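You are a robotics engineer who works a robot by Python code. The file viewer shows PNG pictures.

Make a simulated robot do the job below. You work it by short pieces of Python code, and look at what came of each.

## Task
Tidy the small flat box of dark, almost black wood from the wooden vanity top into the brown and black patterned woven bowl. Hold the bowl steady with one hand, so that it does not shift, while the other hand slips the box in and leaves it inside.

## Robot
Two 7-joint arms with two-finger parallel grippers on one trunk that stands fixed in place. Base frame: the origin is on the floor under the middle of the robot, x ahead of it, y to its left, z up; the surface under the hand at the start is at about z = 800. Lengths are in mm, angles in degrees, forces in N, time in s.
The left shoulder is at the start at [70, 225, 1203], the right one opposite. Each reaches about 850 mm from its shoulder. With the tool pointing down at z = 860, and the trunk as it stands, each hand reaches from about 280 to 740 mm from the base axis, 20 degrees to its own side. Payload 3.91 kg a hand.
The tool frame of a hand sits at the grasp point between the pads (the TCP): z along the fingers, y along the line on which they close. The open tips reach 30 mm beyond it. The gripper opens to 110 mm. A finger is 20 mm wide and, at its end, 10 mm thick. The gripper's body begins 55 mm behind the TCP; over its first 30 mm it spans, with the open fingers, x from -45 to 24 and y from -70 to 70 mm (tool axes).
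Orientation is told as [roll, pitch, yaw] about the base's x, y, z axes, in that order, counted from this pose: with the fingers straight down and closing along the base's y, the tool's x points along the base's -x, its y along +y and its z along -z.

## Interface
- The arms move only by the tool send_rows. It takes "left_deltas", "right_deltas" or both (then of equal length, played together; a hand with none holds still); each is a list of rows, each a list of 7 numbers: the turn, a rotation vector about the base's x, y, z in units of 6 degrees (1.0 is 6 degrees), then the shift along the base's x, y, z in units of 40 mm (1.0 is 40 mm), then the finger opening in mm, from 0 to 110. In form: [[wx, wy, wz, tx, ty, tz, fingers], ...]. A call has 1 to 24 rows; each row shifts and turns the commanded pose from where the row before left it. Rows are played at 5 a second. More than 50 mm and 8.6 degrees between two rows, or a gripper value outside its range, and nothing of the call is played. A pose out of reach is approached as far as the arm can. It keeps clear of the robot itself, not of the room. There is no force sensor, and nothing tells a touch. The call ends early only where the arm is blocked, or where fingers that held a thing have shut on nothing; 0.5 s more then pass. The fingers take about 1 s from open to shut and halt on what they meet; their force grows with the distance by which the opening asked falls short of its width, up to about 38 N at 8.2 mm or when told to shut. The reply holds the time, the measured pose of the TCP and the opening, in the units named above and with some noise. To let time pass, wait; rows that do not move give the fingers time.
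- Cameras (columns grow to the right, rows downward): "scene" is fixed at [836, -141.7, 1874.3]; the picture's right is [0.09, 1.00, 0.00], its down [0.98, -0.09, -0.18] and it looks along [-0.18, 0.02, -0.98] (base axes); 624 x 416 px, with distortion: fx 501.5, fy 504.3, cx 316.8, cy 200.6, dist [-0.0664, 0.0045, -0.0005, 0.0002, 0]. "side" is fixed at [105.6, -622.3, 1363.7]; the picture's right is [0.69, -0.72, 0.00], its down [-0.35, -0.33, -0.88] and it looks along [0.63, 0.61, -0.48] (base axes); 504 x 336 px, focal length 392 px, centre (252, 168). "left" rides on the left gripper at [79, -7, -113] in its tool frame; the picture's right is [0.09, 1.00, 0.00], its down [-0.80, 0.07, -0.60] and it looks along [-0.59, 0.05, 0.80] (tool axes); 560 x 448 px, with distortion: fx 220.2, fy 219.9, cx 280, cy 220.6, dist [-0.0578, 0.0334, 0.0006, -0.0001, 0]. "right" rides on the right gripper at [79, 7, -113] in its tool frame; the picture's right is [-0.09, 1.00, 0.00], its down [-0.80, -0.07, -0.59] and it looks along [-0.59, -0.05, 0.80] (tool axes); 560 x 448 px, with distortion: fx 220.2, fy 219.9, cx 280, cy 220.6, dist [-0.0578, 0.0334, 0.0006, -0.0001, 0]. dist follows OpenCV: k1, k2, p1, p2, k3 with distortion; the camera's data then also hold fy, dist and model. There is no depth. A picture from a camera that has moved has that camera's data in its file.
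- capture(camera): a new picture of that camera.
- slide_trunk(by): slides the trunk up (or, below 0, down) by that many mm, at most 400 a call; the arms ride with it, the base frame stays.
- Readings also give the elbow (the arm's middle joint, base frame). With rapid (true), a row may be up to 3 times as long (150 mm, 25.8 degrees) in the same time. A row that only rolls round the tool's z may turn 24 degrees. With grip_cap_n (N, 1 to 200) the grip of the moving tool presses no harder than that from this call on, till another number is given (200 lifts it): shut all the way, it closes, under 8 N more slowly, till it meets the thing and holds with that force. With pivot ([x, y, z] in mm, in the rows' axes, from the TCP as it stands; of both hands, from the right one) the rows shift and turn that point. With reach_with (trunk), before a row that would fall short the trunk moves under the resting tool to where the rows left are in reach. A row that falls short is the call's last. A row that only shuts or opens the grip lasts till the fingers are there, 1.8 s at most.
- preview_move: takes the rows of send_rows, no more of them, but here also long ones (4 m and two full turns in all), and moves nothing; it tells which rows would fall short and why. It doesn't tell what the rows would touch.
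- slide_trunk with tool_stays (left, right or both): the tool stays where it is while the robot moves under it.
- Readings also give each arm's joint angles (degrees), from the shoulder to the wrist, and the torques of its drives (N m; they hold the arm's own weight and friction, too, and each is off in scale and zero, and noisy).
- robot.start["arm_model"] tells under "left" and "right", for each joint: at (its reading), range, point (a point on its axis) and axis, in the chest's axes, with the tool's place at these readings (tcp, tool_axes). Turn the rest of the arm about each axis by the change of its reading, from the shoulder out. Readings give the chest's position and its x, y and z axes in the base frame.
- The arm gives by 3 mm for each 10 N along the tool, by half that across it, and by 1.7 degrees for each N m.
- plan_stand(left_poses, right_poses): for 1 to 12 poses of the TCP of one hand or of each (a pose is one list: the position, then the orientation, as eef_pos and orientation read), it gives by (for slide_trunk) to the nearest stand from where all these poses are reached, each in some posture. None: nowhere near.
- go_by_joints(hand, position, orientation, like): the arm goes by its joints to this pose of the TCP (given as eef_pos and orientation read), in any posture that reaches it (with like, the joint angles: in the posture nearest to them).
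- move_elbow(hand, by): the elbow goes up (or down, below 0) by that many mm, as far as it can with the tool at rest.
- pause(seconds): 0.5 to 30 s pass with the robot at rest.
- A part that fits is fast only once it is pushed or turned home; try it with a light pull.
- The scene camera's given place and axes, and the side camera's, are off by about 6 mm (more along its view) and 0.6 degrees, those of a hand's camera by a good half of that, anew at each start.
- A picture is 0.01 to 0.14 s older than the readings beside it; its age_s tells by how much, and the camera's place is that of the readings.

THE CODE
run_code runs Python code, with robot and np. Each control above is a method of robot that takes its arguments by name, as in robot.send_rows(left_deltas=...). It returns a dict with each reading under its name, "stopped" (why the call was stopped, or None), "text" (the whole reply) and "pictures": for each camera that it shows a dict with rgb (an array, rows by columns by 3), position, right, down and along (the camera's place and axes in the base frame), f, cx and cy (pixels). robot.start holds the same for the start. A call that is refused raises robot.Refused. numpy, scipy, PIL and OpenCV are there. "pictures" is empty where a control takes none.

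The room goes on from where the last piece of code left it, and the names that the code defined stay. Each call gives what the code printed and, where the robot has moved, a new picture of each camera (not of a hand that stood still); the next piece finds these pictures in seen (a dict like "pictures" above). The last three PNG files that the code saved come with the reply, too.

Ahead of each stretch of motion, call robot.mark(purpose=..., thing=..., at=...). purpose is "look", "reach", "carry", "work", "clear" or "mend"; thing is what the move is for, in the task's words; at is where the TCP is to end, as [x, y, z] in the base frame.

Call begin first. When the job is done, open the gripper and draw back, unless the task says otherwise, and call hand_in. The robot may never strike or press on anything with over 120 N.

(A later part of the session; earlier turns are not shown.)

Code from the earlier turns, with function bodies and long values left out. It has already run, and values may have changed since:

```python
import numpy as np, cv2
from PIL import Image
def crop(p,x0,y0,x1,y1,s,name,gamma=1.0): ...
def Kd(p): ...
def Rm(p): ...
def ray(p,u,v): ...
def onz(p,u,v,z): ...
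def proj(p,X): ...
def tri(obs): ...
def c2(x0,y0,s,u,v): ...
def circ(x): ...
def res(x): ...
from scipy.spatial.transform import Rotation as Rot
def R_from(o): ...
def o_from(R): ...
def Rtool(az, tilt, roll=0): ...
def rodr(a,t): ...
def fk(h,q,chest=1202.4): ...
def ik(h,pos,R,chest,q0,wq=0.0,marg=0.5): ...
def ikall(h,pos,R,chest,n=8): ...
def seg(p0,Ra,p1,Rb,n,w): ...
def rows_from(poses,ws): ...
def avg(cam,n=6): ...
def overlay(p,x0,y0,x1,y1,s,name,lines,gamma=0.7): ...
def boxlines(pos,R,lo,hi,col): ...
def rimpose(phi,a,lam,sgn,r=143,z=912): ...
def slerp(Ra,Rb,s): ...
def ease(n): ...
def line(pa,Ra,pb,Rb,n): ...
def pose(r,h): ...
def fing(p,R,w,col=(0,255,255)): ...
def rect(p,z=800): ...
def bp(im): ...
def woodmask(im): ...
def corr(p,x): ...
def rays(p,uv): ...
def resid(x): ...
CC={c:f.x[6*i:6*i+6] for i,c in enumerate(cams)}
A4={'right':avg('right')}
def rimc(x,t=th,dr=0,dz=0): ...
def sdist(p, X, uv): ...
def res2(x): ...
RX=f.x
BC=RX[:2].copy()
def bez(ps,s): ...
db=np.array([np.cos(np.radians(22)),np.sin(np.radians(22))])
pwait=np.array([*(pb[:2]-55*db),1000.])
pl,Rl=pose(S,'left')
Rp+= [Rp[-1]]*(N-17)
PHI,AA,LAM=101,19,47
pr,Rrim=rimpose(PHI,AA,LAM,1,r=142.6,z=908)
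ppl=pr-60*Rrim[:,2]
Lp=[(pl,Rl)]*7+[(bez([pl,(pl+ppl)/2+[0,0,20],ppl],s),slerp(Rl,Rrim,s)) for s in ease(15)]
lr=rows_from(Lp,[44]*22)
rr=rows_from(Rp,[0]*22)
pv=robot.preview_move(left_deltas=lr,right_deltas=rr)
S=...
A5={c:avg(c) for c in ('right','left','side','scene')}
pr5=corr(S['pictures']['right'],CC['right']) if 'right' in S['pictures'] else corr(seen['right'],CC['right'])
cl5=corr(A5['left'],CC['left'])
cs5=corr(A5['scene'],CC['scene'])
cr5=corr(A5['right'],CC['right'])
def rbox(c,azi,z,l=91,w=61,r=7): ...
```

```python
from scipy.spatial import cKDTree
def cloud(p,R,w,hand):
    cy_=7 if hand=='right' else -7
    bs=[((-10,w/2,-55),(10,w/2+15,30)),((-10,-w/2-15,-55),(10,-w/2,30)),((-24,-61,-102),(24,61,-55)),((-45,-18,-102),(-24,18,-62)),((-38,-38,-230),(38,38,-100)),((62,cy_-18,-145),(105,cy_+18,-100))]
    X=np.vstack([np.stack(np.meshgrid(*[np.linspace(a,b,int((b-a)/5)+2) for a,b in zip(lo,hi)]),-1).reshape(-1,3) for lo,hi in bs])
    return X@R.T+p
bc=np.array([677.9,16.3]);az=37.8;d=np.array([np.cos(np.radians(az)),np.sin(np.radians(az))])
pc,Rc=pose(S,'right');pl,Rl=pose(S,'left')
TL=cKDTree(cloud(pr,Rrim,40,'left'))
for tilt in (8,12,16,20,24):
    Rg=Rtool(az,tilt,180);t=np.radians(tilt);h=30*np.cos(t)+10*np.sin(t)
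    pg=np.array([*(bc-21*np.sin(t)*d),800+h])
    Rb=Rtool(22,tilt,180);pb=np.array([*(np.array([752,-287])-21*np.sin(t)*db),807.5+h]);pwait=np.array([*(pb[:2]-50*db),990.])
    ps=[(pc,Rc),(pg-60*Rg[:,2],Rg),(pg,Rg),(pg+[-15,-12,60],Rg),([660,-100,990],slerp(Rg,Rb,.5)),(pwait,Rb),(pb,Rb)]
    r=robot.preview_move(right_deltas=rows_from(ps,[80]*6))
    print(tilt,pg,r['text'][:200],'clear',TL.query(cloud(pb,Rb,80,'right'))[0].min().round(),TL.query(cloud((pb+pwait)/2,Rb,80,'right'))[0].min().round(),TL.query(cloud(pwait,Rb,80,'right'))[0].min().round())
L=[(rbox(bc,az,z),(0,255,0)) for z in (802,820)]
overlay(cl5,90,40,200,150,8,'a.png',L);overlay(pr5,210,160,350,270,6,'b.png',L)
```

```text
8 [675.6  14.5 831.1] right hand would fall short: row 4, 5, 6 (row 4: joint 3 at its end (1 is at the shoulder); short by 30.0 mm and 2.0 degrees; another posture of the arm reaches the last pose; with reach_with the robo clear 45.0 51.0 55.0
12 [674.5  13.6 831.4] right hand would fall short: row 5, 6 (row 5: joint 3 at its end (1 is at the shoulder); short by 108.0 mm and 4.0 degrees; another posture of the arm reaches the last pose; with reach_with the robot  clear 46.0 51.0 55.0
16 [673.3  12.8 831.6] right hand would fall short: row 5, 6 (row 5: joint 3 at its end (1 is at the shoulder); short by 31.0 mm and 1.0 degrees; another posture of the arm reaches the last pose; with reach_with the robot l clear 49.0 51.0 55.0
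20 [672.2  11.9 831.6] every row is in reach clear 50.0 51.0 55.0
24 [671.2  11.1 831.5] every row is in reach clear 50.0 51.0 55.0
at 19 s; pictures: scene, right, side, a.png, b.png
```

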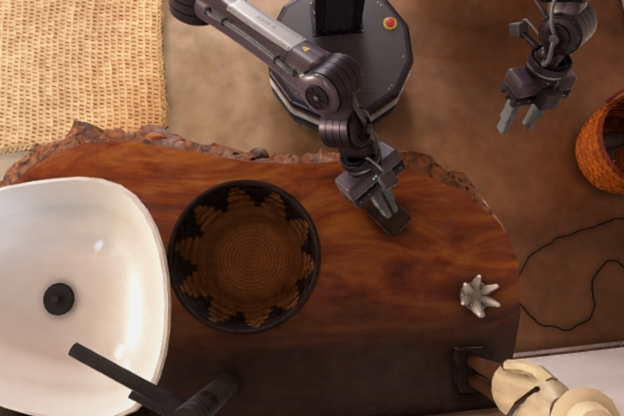

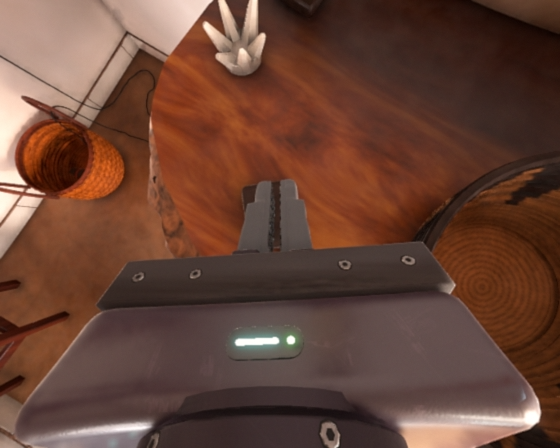

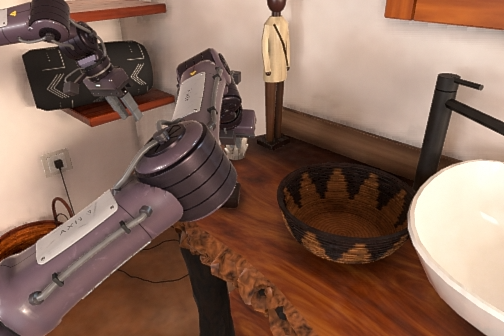

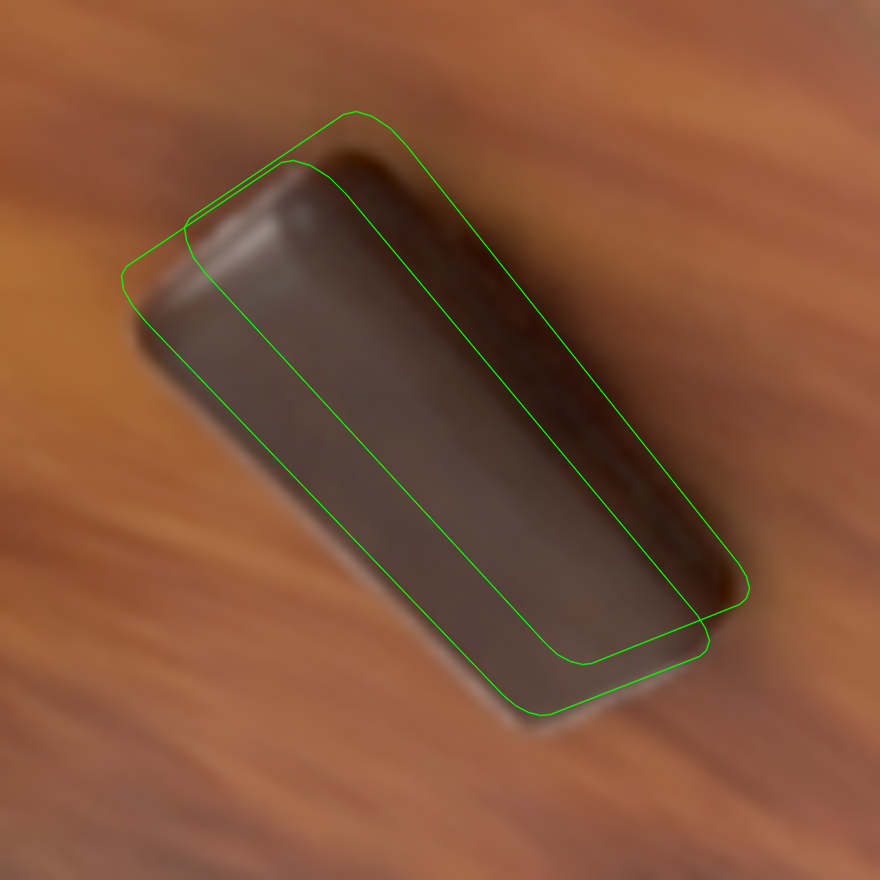

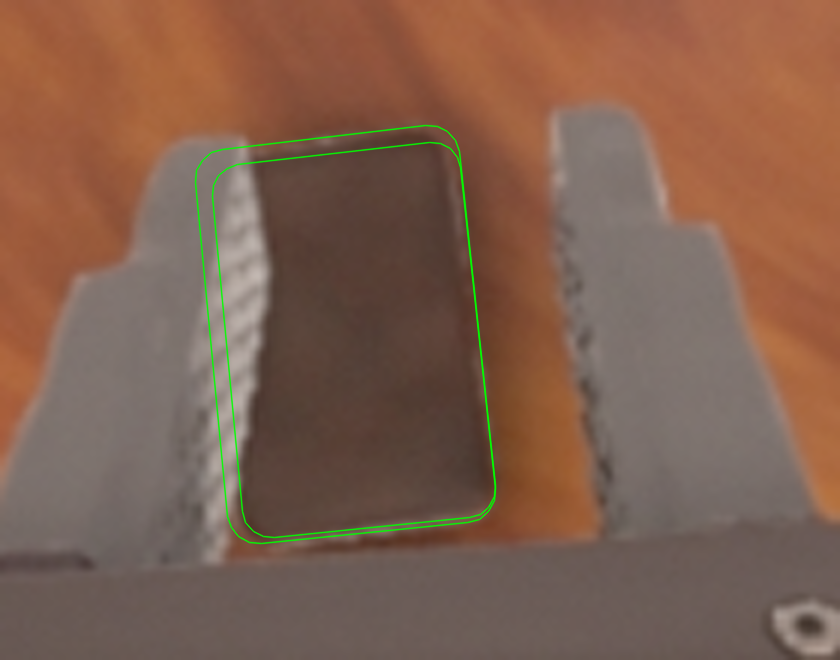

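```python
tilt=20;Rg=Rtool(az,tilt,180);t=np.radians(tilt);h=30*np.cos(t)+10*np.sin(t)
bc=np.array([678.6,17.0])
pg=np.array([*(bc-21*np.sin(t)*d),800.6+h])
rows=rows_from([(bez([pc,pg-75*Rg[:,2],pg],s),slerp(Rc,Rg,min(1,s*1.2))) for s in ease(10)],[86]*10)
pv=robot.preview_move(right_deltas=rows);print(pv['text'],pg)
if 'every row' in pv['text']:
    robot.mark(purpose='mend',thing='small flat box of dark wood',at=pg.tolist())
    S=robot.send_rows(right_deltas=rows,grip_cap_n=200);print(S['text'])
    A6={c:avg(c) for c in ('right','left')}
    pc,Rc=pose(S,'right')
    overlay(corr(A6['left'],CC['left']),70,30,210,160,7,'a.png',fing(pc,Rc,S['right_width']),0.55)
    crop(A6['left'],70,30,210,160,7,'b.png',0.55)
```

```text
every row is in reach [672.9  12.6 832.2]
time_s: 22.4
left_eef_pos: [557.1, 245.6, 1023.9]
left_orientation: [-11.1, -22.4, 13.0]
left_width: 44.3
left_joint angles: [149.2, 43.3, -126.1, 94.8, -72.5, 27.5, 150.4]
left_joint torques: [12.78, -4.75, 7.37, -6.07, 0.43, -0.11, 0.08]
left_elbow: [196.3, 421.5, 1205.9]
right_eef_pos: [674.6, 11.4, 832.4]
right_orientation: [0.2, 20.2, -142.2]
right_width: 86.3
right_joint angles: [107.7, 1.3, -114.4, 51.1, -60.9, 23.1, -70.4]
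right_joint torques: [20.57, 1.82, 4.15, -3.08, 0.79, -0.19, 0.06]
right_elbow: [359.5, -214.6, 1096.9]
right joints allow a turn about the tool's z of: [270.0, -130.0]
trunk travel left (down, up): [-508.0, 432.0]
chest position: [5.0, 0.4, 1012.4]
chest axes: [[1.0, 0.0, -0.0048], [0.0, 1.0, -0.0013], [0.0048, 0.0013, 1.0]]
at 22 s; pictures: scene, right, side, a.png, b.png
```

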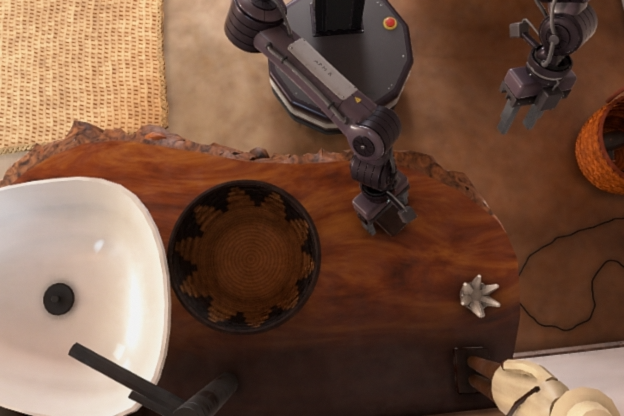

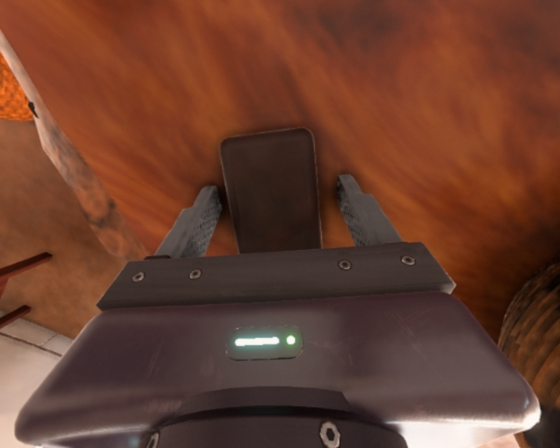

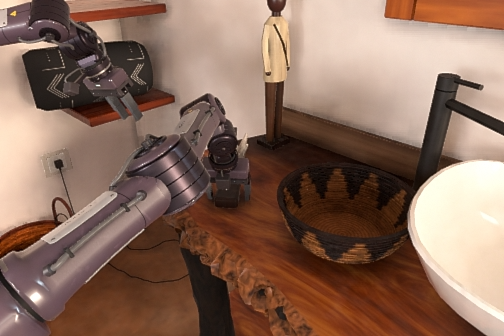

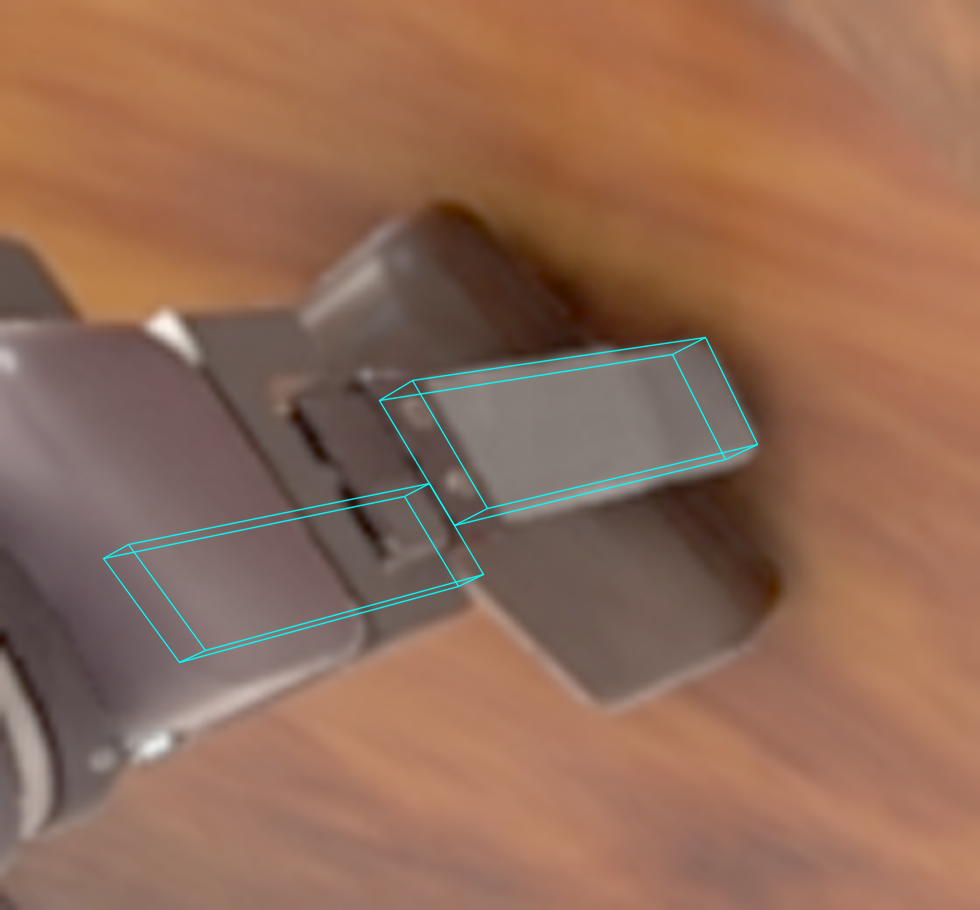

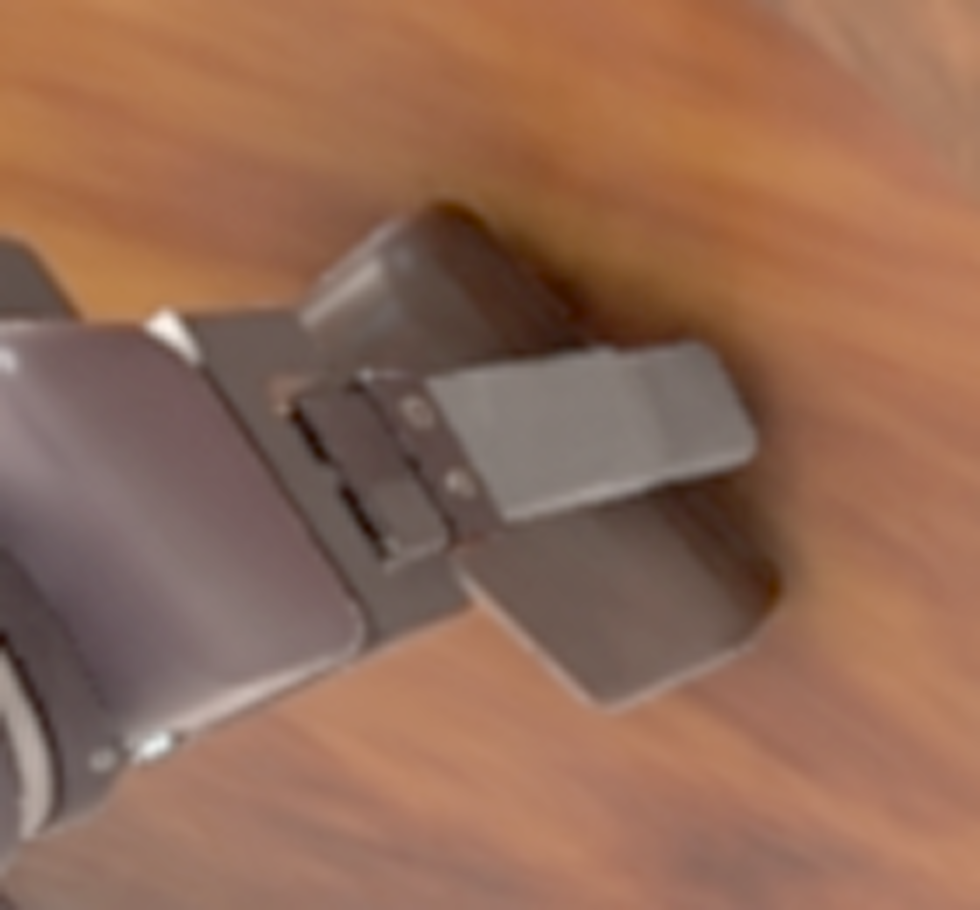

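```python
S=robot.send_rows(right_deltas=[[0,0,0,0,0,0,0]]);print(S['right_width'],S['right_eef_pos'],S['right_joint torques'])
pgrip,Rgrip=pose(S,'right');G0=avg('right',3);GL0=avg('left',3)
if 55<S['right_width']<63:
    p1=pg+[-6,-5,32]
    robot.mark(purpose='carry',thing='small flat box of dark wood',at=p1.tolist())
    S=robot.send_rows(right_deltas=rows_from(line(pg,Rg,p1,Rg,4),[0]*4));print(S['text'])
    G1=avg('right',3);GL1=avg('left',3)
    f=lambda p,b:cv2.resize((255*(p['rgb'][b[1]:b[3],b[0]:b[2]]/255)**.55).astype(np.uint8),None,fx=4,fy=4,interpolation=cv2.INTER_CUBIC)
    Image.fromarray(np.hstack([f(G0,(190,105,370,270)),f(G1,(190,105,370,270))])).save('a.png')
    Image.fromarray(np.hstack([f(GL0,(40,30,210,180)),f(GL1,(40,30,210,180))])).save('b.png')
```

```text
59.3 [674.5, 11.4, 832.9] [19.33, 1.59, 4.2, -2.85, 0.6, 0.04, -0.15]
time_s: 25.0
left_eef_pos: [557.0, 245.4, 1024.0]
left_orientation: [-11.1, -22.4, 13.0]
left_width: 44.3
left_joint angles: [149.3, 43.3, -126.1, 94.9, -72.5, 27.5, 150.4]
left_joint torques: [12.32, -4.41, 7.57, -6.43, 0.4, -0.07, -0.06]
left_elbow: [198.3, 420.3, 1201.5]
right_eef_pos: [667.3, 6.7, 863.3]
right_orientation: [0.3, 19.9, -142.2]
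right_width: 59.3
right_joint angles: [111.2, 2.6, -113.2, 52.9, -63.8, 24.7, -70.5]
right_joint torques: [20.98, 2.7, 4.61, -2.65, 0.76, -0.21, 0.02]
right_elbow: [351.9, -219.8, 1113.8]
right joints allow a turn about the tool's z of: [260.0, -130.0]
trunk travel left (down, up): [-508.0, 432.0]
chest position: [5.0, 0.4, 1012.4]
chest axes: [[1.0, 0.0, -0.0048], [0.0, 1.0, -0.0012], [0.0048, 0.0012, 1.0]]
at 25 s; pictures: scene, right, side, a.png, b.png
```

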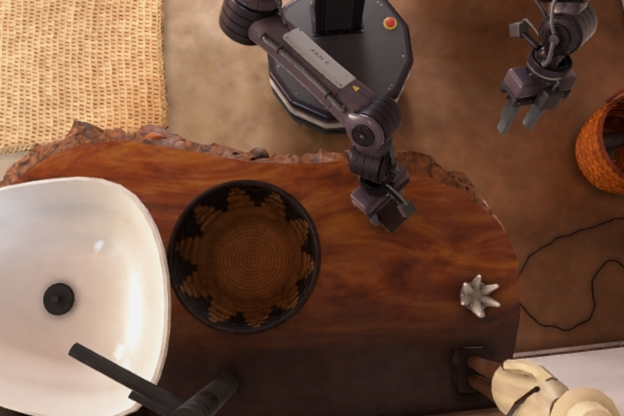

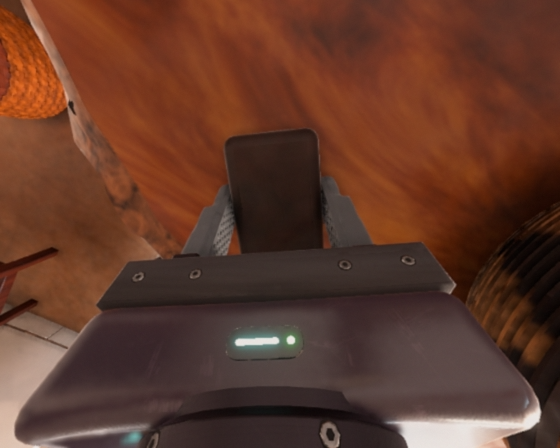

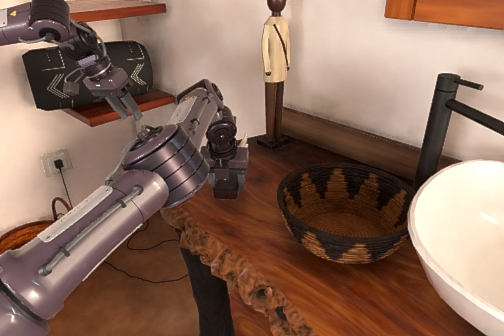

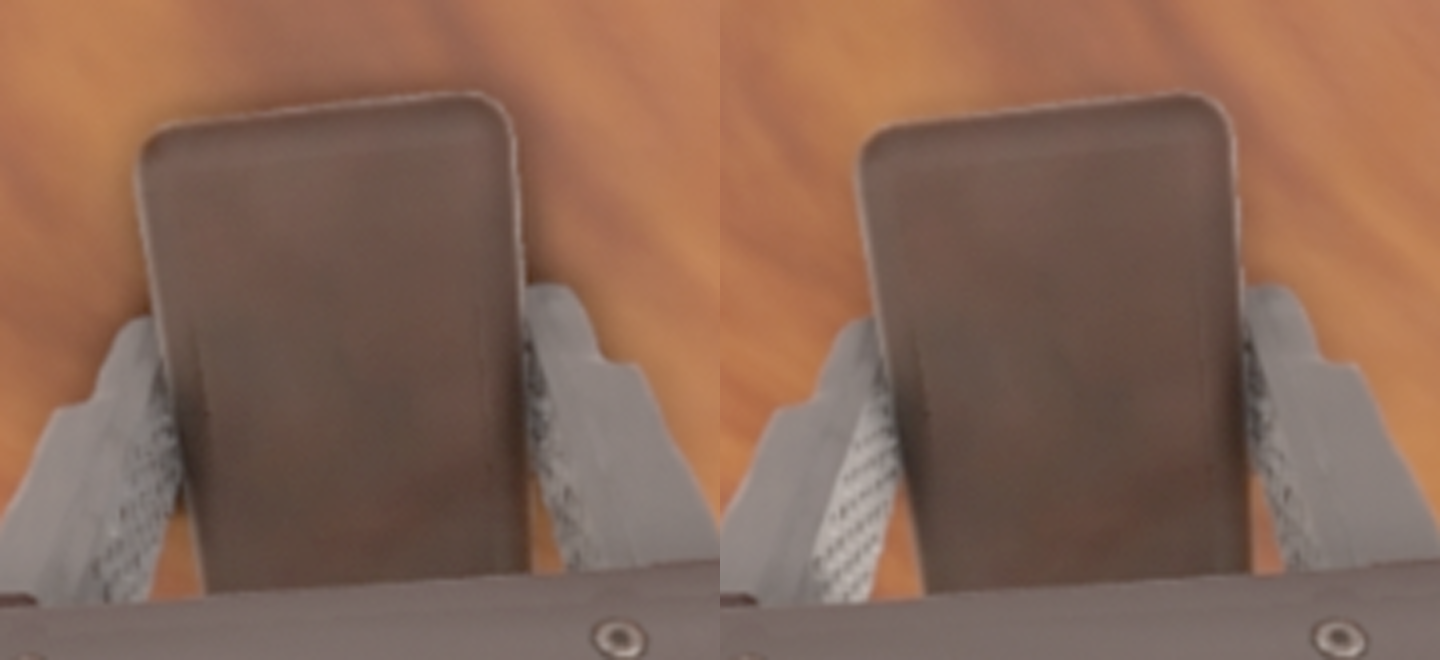

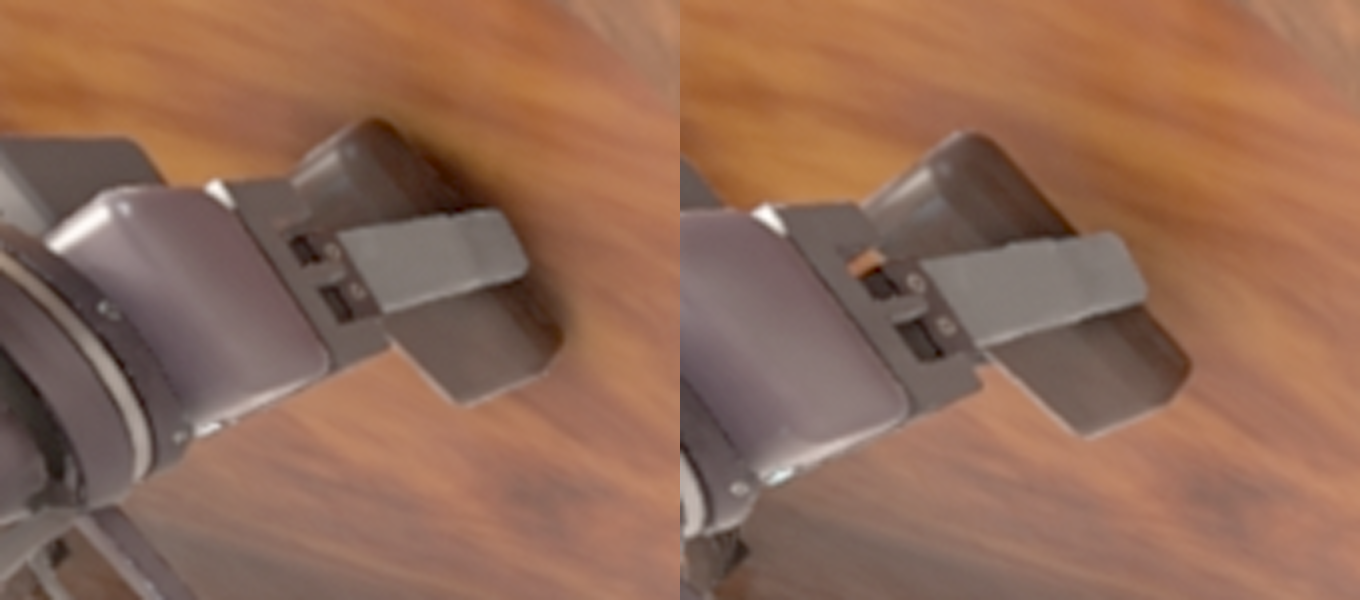

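```python
pc,Rc=p1,Rg;pl,Rl=pose(S,'left')
hb=pgrip[2]-799.5
Rb=Rtool(22,20,180);pb=np.array([*(np.array([751,-285])-7*db),806.8+hb]);pwait=np.array([*(pb[:2]-60*db),995.]);Rwait=Rtool(22,25,180)
N=18
Rp=[(bez([pc,pc+[-22,-15,115],[655,-70,1005],pwait],s),slerp(Rc,Rwait,s)) for s in ease(16)];Rp+=[Rp[-1]]*(N-16)
Lp=[(pl,Rl)]*3+[(bez([pl,(pl+ppl)/2+[0,0,20],ppl],s),slerp(Rl,Rrim,s)) for s in ease(15)]
boxT=(np.vstack([rbox(bc+[2,-3],az,z) for z in (800,823)])-pgrip)@Rgrip
TR=cKDTree(rimc(RX))
print('box-rim',np.array([TR.query(boxT@R.T+p)[0].min() for p,R in Rp]))
print('hands',np.array([cKDTree(cloud(*a,44,'left')).query(np.vstack([cloud(*b,60,'right'),boxT@b[1].T+b[0]]))[0].min() for a,b in zip(Lp,Rp)]))
lr=rows_from(Lp,[44]*N);rr=rows_from(Rp,[0]*N);print(np.linalg.norm(np.array(rr)[:,3:6],axis=1)*40)
pv=robot.preview_move(left_deltas=rows_from(Lp+[(pr+4*Rrim[:,2],Rrim)]*2,[44]*(N+2)),right_deltas=rows_from(Rp+[Rp[-1],(pb,Rb)],[0]*(N+2)));print(pv['text'],pb,pwait)
```

```text
box-rim [128.8 124.6 119.3 113.7 108.3 101.3  91.2  79.7  66.9  55.   49.   52.   53.9  55.3  61.5  65.4  64.4  64.4  64.4]
hands [168.  166.9 166.7 167.6 158.  145.8 134.3 123.4 112.2 103.8  98.8  97.   98.2 101.7 105.6 108.1 107.   91.3  81. ]
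[10.1 14.  16.6 18.1 19.  19.9 21.5 24.  27.4 30.9 34.1 36.  36.  33.7 28.7 20.8  0.   0. ]
every row is in reach [ 744.5 -287.6  840.2] [ 688.9 -310.1  995. ]
at 25 s; pictures: scene, side
```

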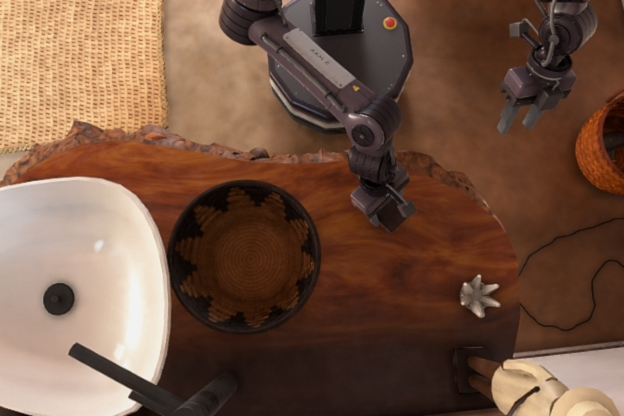

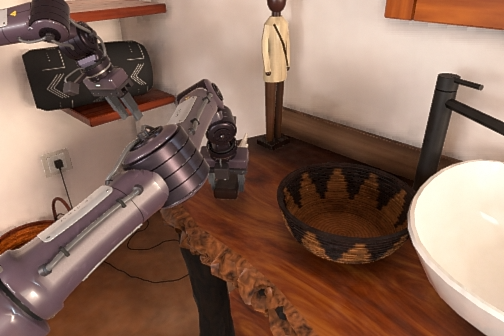

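```python
pwait=np.array([*(pb[:2]-65*db),1005.])
Rp=[(bez([pc,pc+[-22,-15,120],[655,-80,1012],pwait],s),slerp(Rc,Rwait,s)) for s in ease(17)];Rp+=[Rp[-1]]*(N-17)
rr=rows_from(Rp,[0]*N)
pv=robot.preview_move(left_deltas=rows_from(Lp+[(pr+4*Rrim[:,2],Rrim)]*2,[44]*(N+2)),right_deltas=rows_from(Rp+[Rp[-1],(pb,Rb)],[0]*(N+2)));print(pv['text'])
if 'every row' in pv['text']:
    robot.mark(purpose='carry',thing="small flat box of dark wood (the left hand goes to the bowl's rim meanwhile)",at=pwait.tolist())
    S=robot.send_rows(left_deltas=lr,right_deltas=rr);print(S['text'])
    A7={c:avg(c,4) for c in ('right','left','scene','side')}
    pl,Rl=pose(S,'left')
    L=[(rimc(RX),(0,255,0))]+fing(pl,Rl,S['left_width'])
    overlay(corr(A7['left'],CC['left']),130,30,410,270,4,'a.png',L,0.55)
    overlay(corr(A7['right'],CC['right']),40,60,440,300,3,'b.png',L,0.55)
    overlay(corr(A7['scene'],CC['scene']),250,160,370,300,7,'c.png',L,0.55)
```

```text
every row is in reach
time_s: 29.8
left_eef_pos: [666.5, -139.7, 950.0]
left_orientation: [-26.7, -44.1, 30.2]
left_width: 44.3
left_joint angles: [106.0, -11.1, -88.5, 52.5, -69.9, -28.7, 168.0]
left_joint torques: [18.67, 3.17, 7.07, -3.32, 0.65, -0.5, -0.02]
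left_elbow: [347.8, 146.4, 1095.0]
right_eef_pos: [685.8, -313.1, 1005.6]
right_orientation: [-0.1, 25.2, -158.2]
right_width: 59.3
right_joint angles: [128.7, 29.2, -126.9, 50.1, -71.3, 37.3, -87.4]
right_joint torques: [18.32, -3.64, 3.67, -3.25, 0.99, 0.02, -0.04]
right_elbow: [285.5, -355.2, 1172.3]
left joints allow a turn about the tool's z of: [130.0, -120.0]
right joints allow a turn about the tool's z of: [270.0, -100.0]
trunk travel left (down, up): [-508.0, 432.0]
chest position: [4.8, -2.5, 1013.2]
chest axes: [[1.0, 0.0, -0.0051], [0.0, 1.0, 0.0019], [0.0051, -0.0019, 1.0]]
at 30 s; pictures: scene, right, left, side, a.png, b.png, c.png
```

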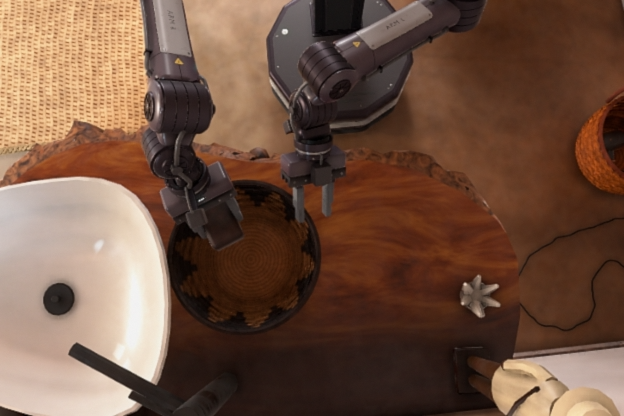

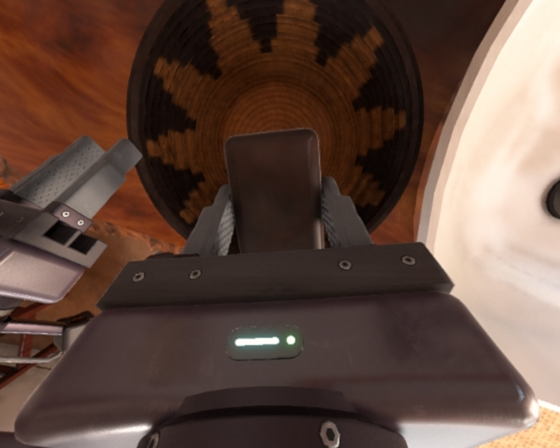

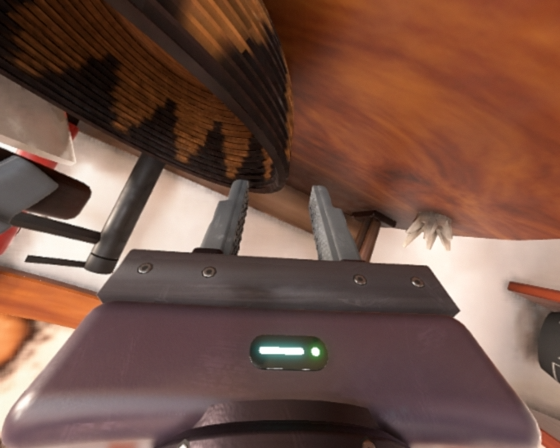

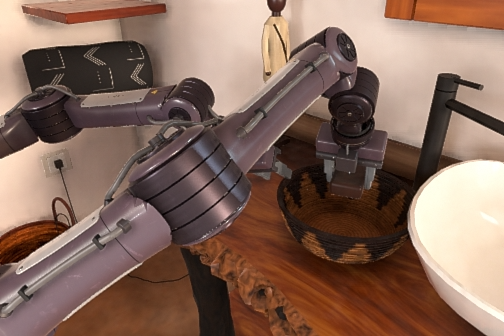

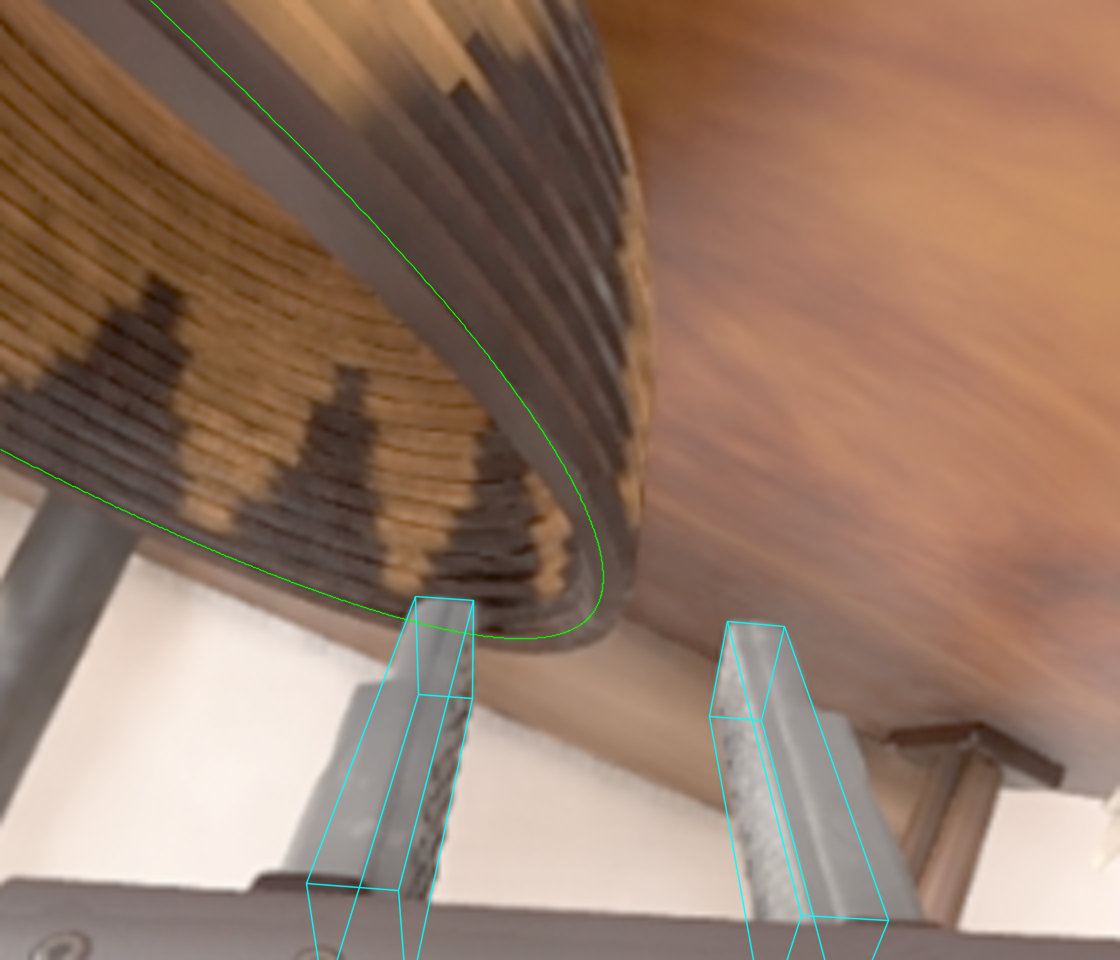

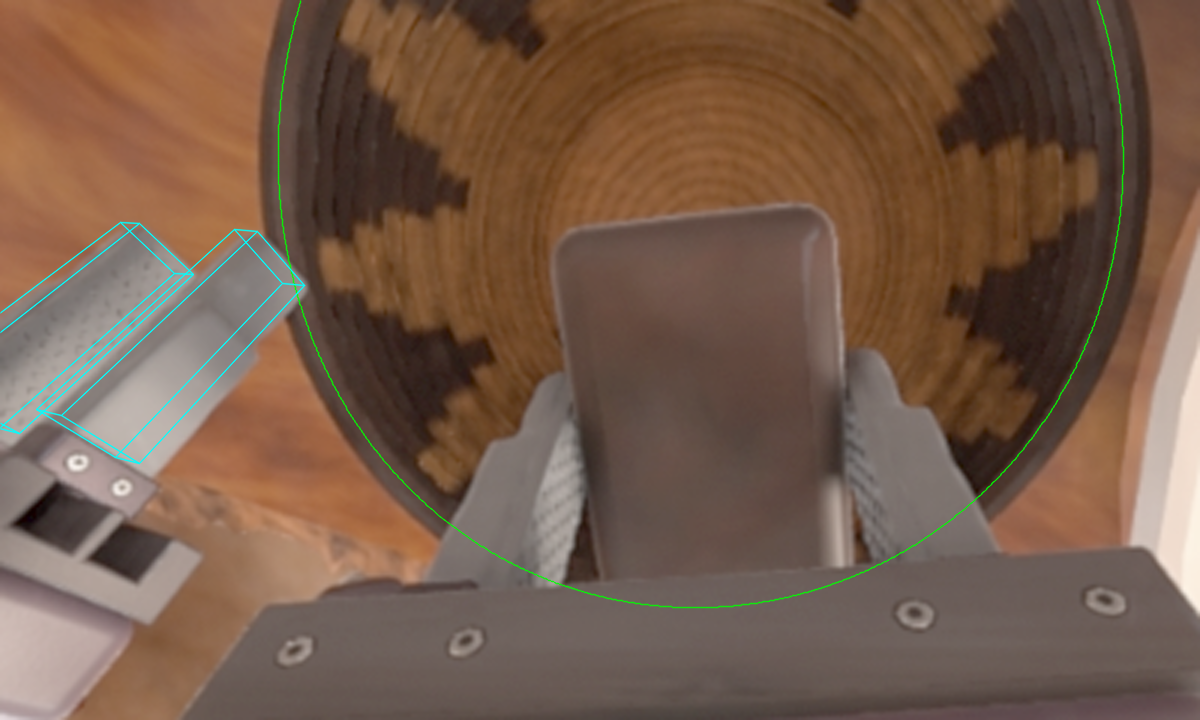

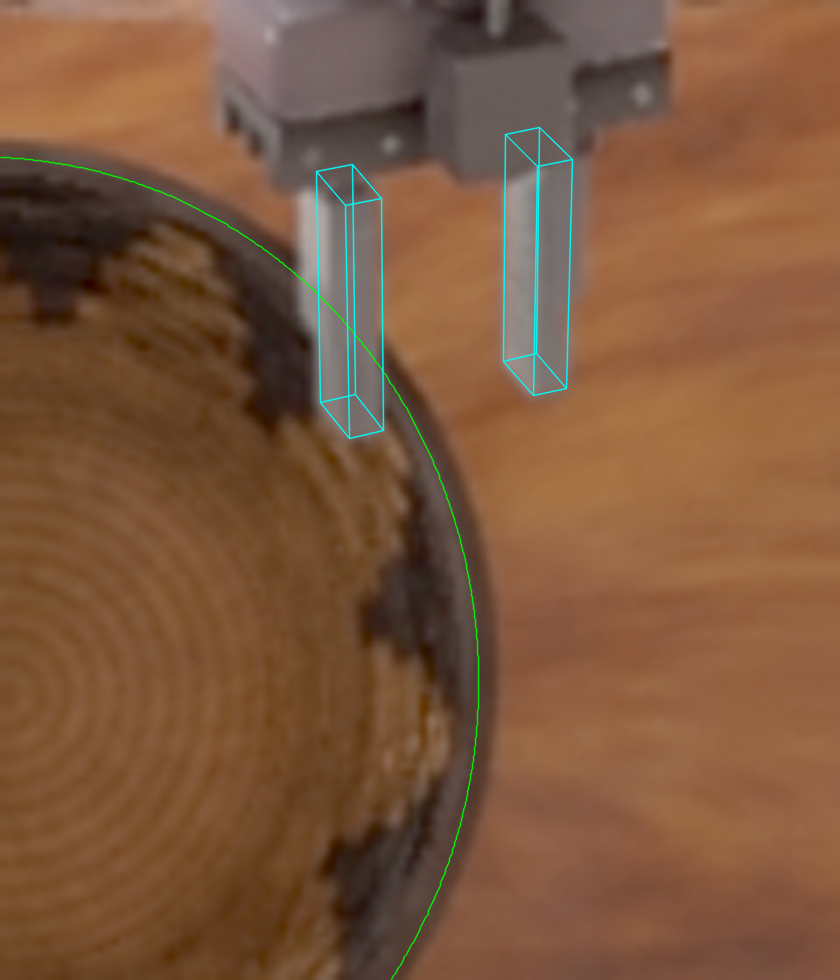

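```python
cl7=corr(A7['left'],CC['left']);cr7=corr(A7['right'],CC['right'])
s7=[c2(130,30,4,*q) for q in [(612,625),(630,595),(637,560),(641,520),(646,470),(651,410),(654,350),(652,290),(646,220),(634,150),(614,80),(587,5)]]
for z in np.arange(850,915,5):
    X=np.array([onz(cl7,*q,z) for q in s7]);r=np.hypot(*(X[:,:2]-BC).T);i=r.argmin()
    print(z,r[i].round(1),np.degrees(np.arctan2(X[i,1]-BC[1],X[i,0]-BC[0])).round(),((X[i]-pr)@Rrim))
for q in [(260,150),(297,150),(266,225),(303,225)]:
    X=onz(cr7,*c2(40,60,3,*q),910);print(q,X,np.hypot(*(X[:2]-BC)),np.degrees(np.arctan2(X[1]-BC[1],X[0]-BC[0])).round())
crop(A7['left'],230,90,320,210,9,'a.png',0.4);crop(A7['right'],110,50,200,170,9,'b.png',0.4)
```

```text
850 129.9 110.0 [51.2  5.4 35.6]
855 132.3 113.0 [52.4  4.8 26.8]
860 134.3 108.0 [40.5  6.9 30.8]
865 136.5 111.0 [42.3  6.2 21.5]
870 137.8 105.0 [29.   7.4 27.3]
875 139.7 109.0 [31.7  6.6 17.1]
880 141.1 103.0 [16.7  7.7 24.9]
885 142.6 107.0 [20.4  6.8 13.7]
890 144.3 102.0 [ 7.1  7.4 19.8]
895 145.6 106.0 [11.9  6.4  7.4]
900 147.1 103.0 [ 1.6  6.8 10.5]
905 148.5 99.0 [-8.3  6.4 13.6]
910 147.8 95.0 [-19.1   3.4  18.9]
(260, 150) [ 725.9 -136.2  910. ] 147.25355150907734 100.0
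(297, 150) [ 729.6 -148.7  910. ] 134.37326773464858 99.0
(266, 225) [ 702.4 -142.3  910. ] 147.16466724228468 109.0
(303, 225) [ 706.2 -155.1  910. ] 133.84289496031008 109.0
at 30 s; pictures: a.png, b.png
```

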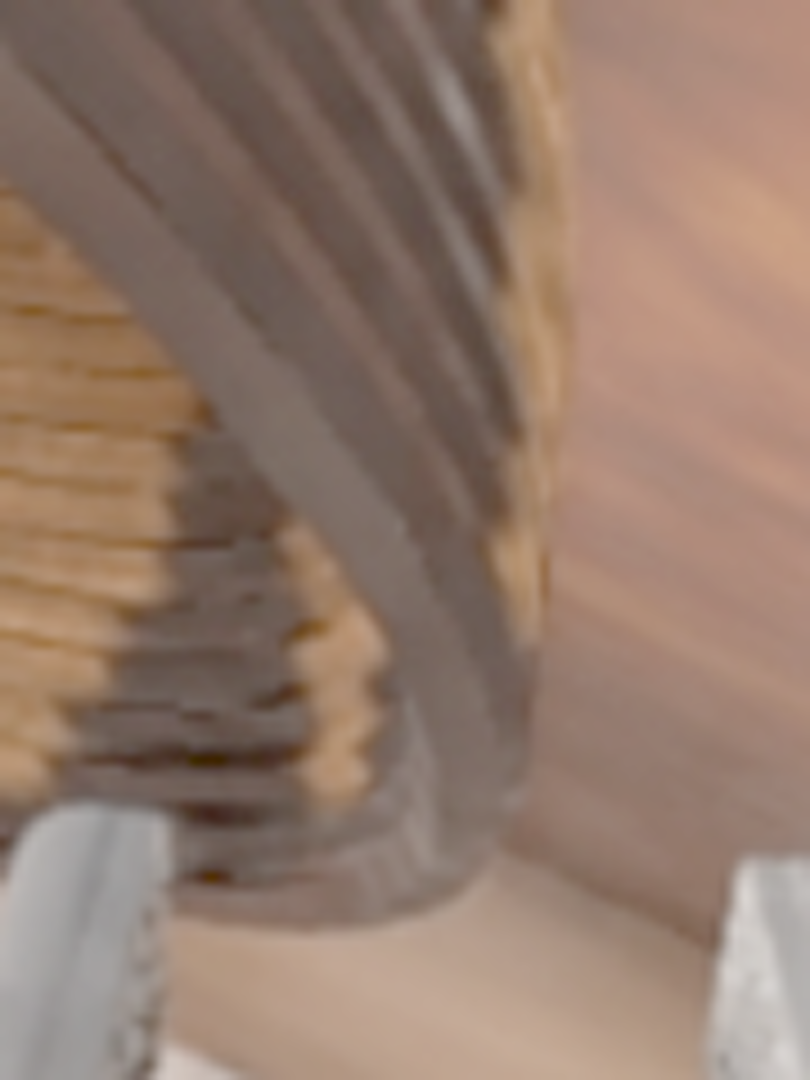

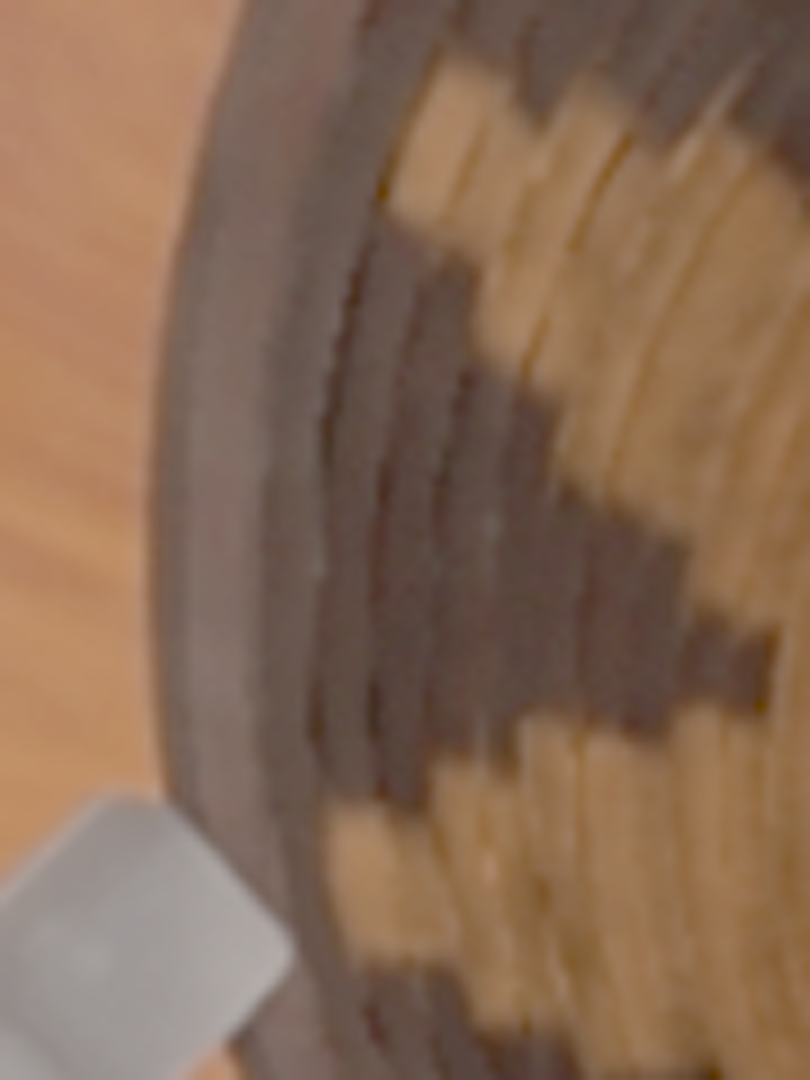

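```python
pl,Rl=pose(S,'left')
for a in (17,18,19):
    p2,R2=rimpose(101,a,47,1,r=142.5,z=908)
    tt=np.array([np.sin(np.radians(101)),-np.cos(np.radians(101)),0])
    p2=p2+2*R2[:,2]+3.5*tt
    lr=rows_from(line(pl,Rl,p2,R2,6),[44,44,38,32,32,32])
    pv=robot.preview_move(left_deltas=lr);print(a,pv['text'][:150],p2,o_from(R2))
    if 'every row' in pv['text']:
        robot.mark(purpose='reach',thing="woven bowl's rim",at=p2.tolist())
        S=robot.send_rows(left_deltas=lr);print(S['text']);break
A8={c:avg(c,4) for c in ('right','left','scene','side')}
pl,Rl=pose(S,'left');print((pl-p2)@R2)
L=[(rimc(RX),(0,255,0))]+fing(pl,Rl,S['left_width'])+fing(pl,Rl,13.5,(255,0,0))
overlay(corr(A8['left'],CC['left']),200,130,360,270,7,'a.png',L,0.45)
overlay(corr(A8['right'],CC['right']),60,60,220,220,6,'b.png',L,0.45)
overlay(corr(A8['scene'],CC['scene']),270,190,360,290,9,'c.png',L,0.55)
```

```text
17 every row is in reach [ 717.4 -142.4  908.8] [-24.1 -44.4  28.4]
time_s: 31.5
left_eef_pos: [718.6, -143.2, 909.3]
left_orientation: [-23.8, -44.2, 28.4]
left_width: 32.2
left_joint angles: [96.4, -18.1, -79.8, 32.1, -59.3, -36.5, 144.7]
left_joint torques: [19.54, 2.21, 4.82, -0.64, 0.99, -0.26, 0.05]
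left_elbow: [345.6, 111.2, 1048.3]
right_eef_pos: [686.0, -313.2, 1005.3]
right_orientation: [-0.1, 25.2, -158.2]
right_width: 59.3
right_joint angles: [128.7, 29.2, -126.9, 50.2, -71.2, 37.3, -87.3]
right_joint torques: [18.5, -3.79, 4.27, -3.62, 0.9, 0.06, 0.02]
right_elbow: [289.2, -357.2, 1173.5]
left joints allow a turn about the tool's z of: [60.0, -100.0]
trunk travel left (down, up): [-508.0, 432.0]
chest position: [5.1, -2.7, 1013.4]
chest axes: [[1.0, 0.0, -0.0054], [0.0, 1.0, 0.0021], [0.0054, -0.0021, 1.0]]
[-0.8 -1.1  0.7]
code7:13: RuntimeWarning: invalid value encountered in cast
  q=((proj(p,X)-[x0,y0]+.5)*s-.5).round().astype(np.int32)
at 31 s; pictures: scene, left, side, a.png, b.png, c.png
```

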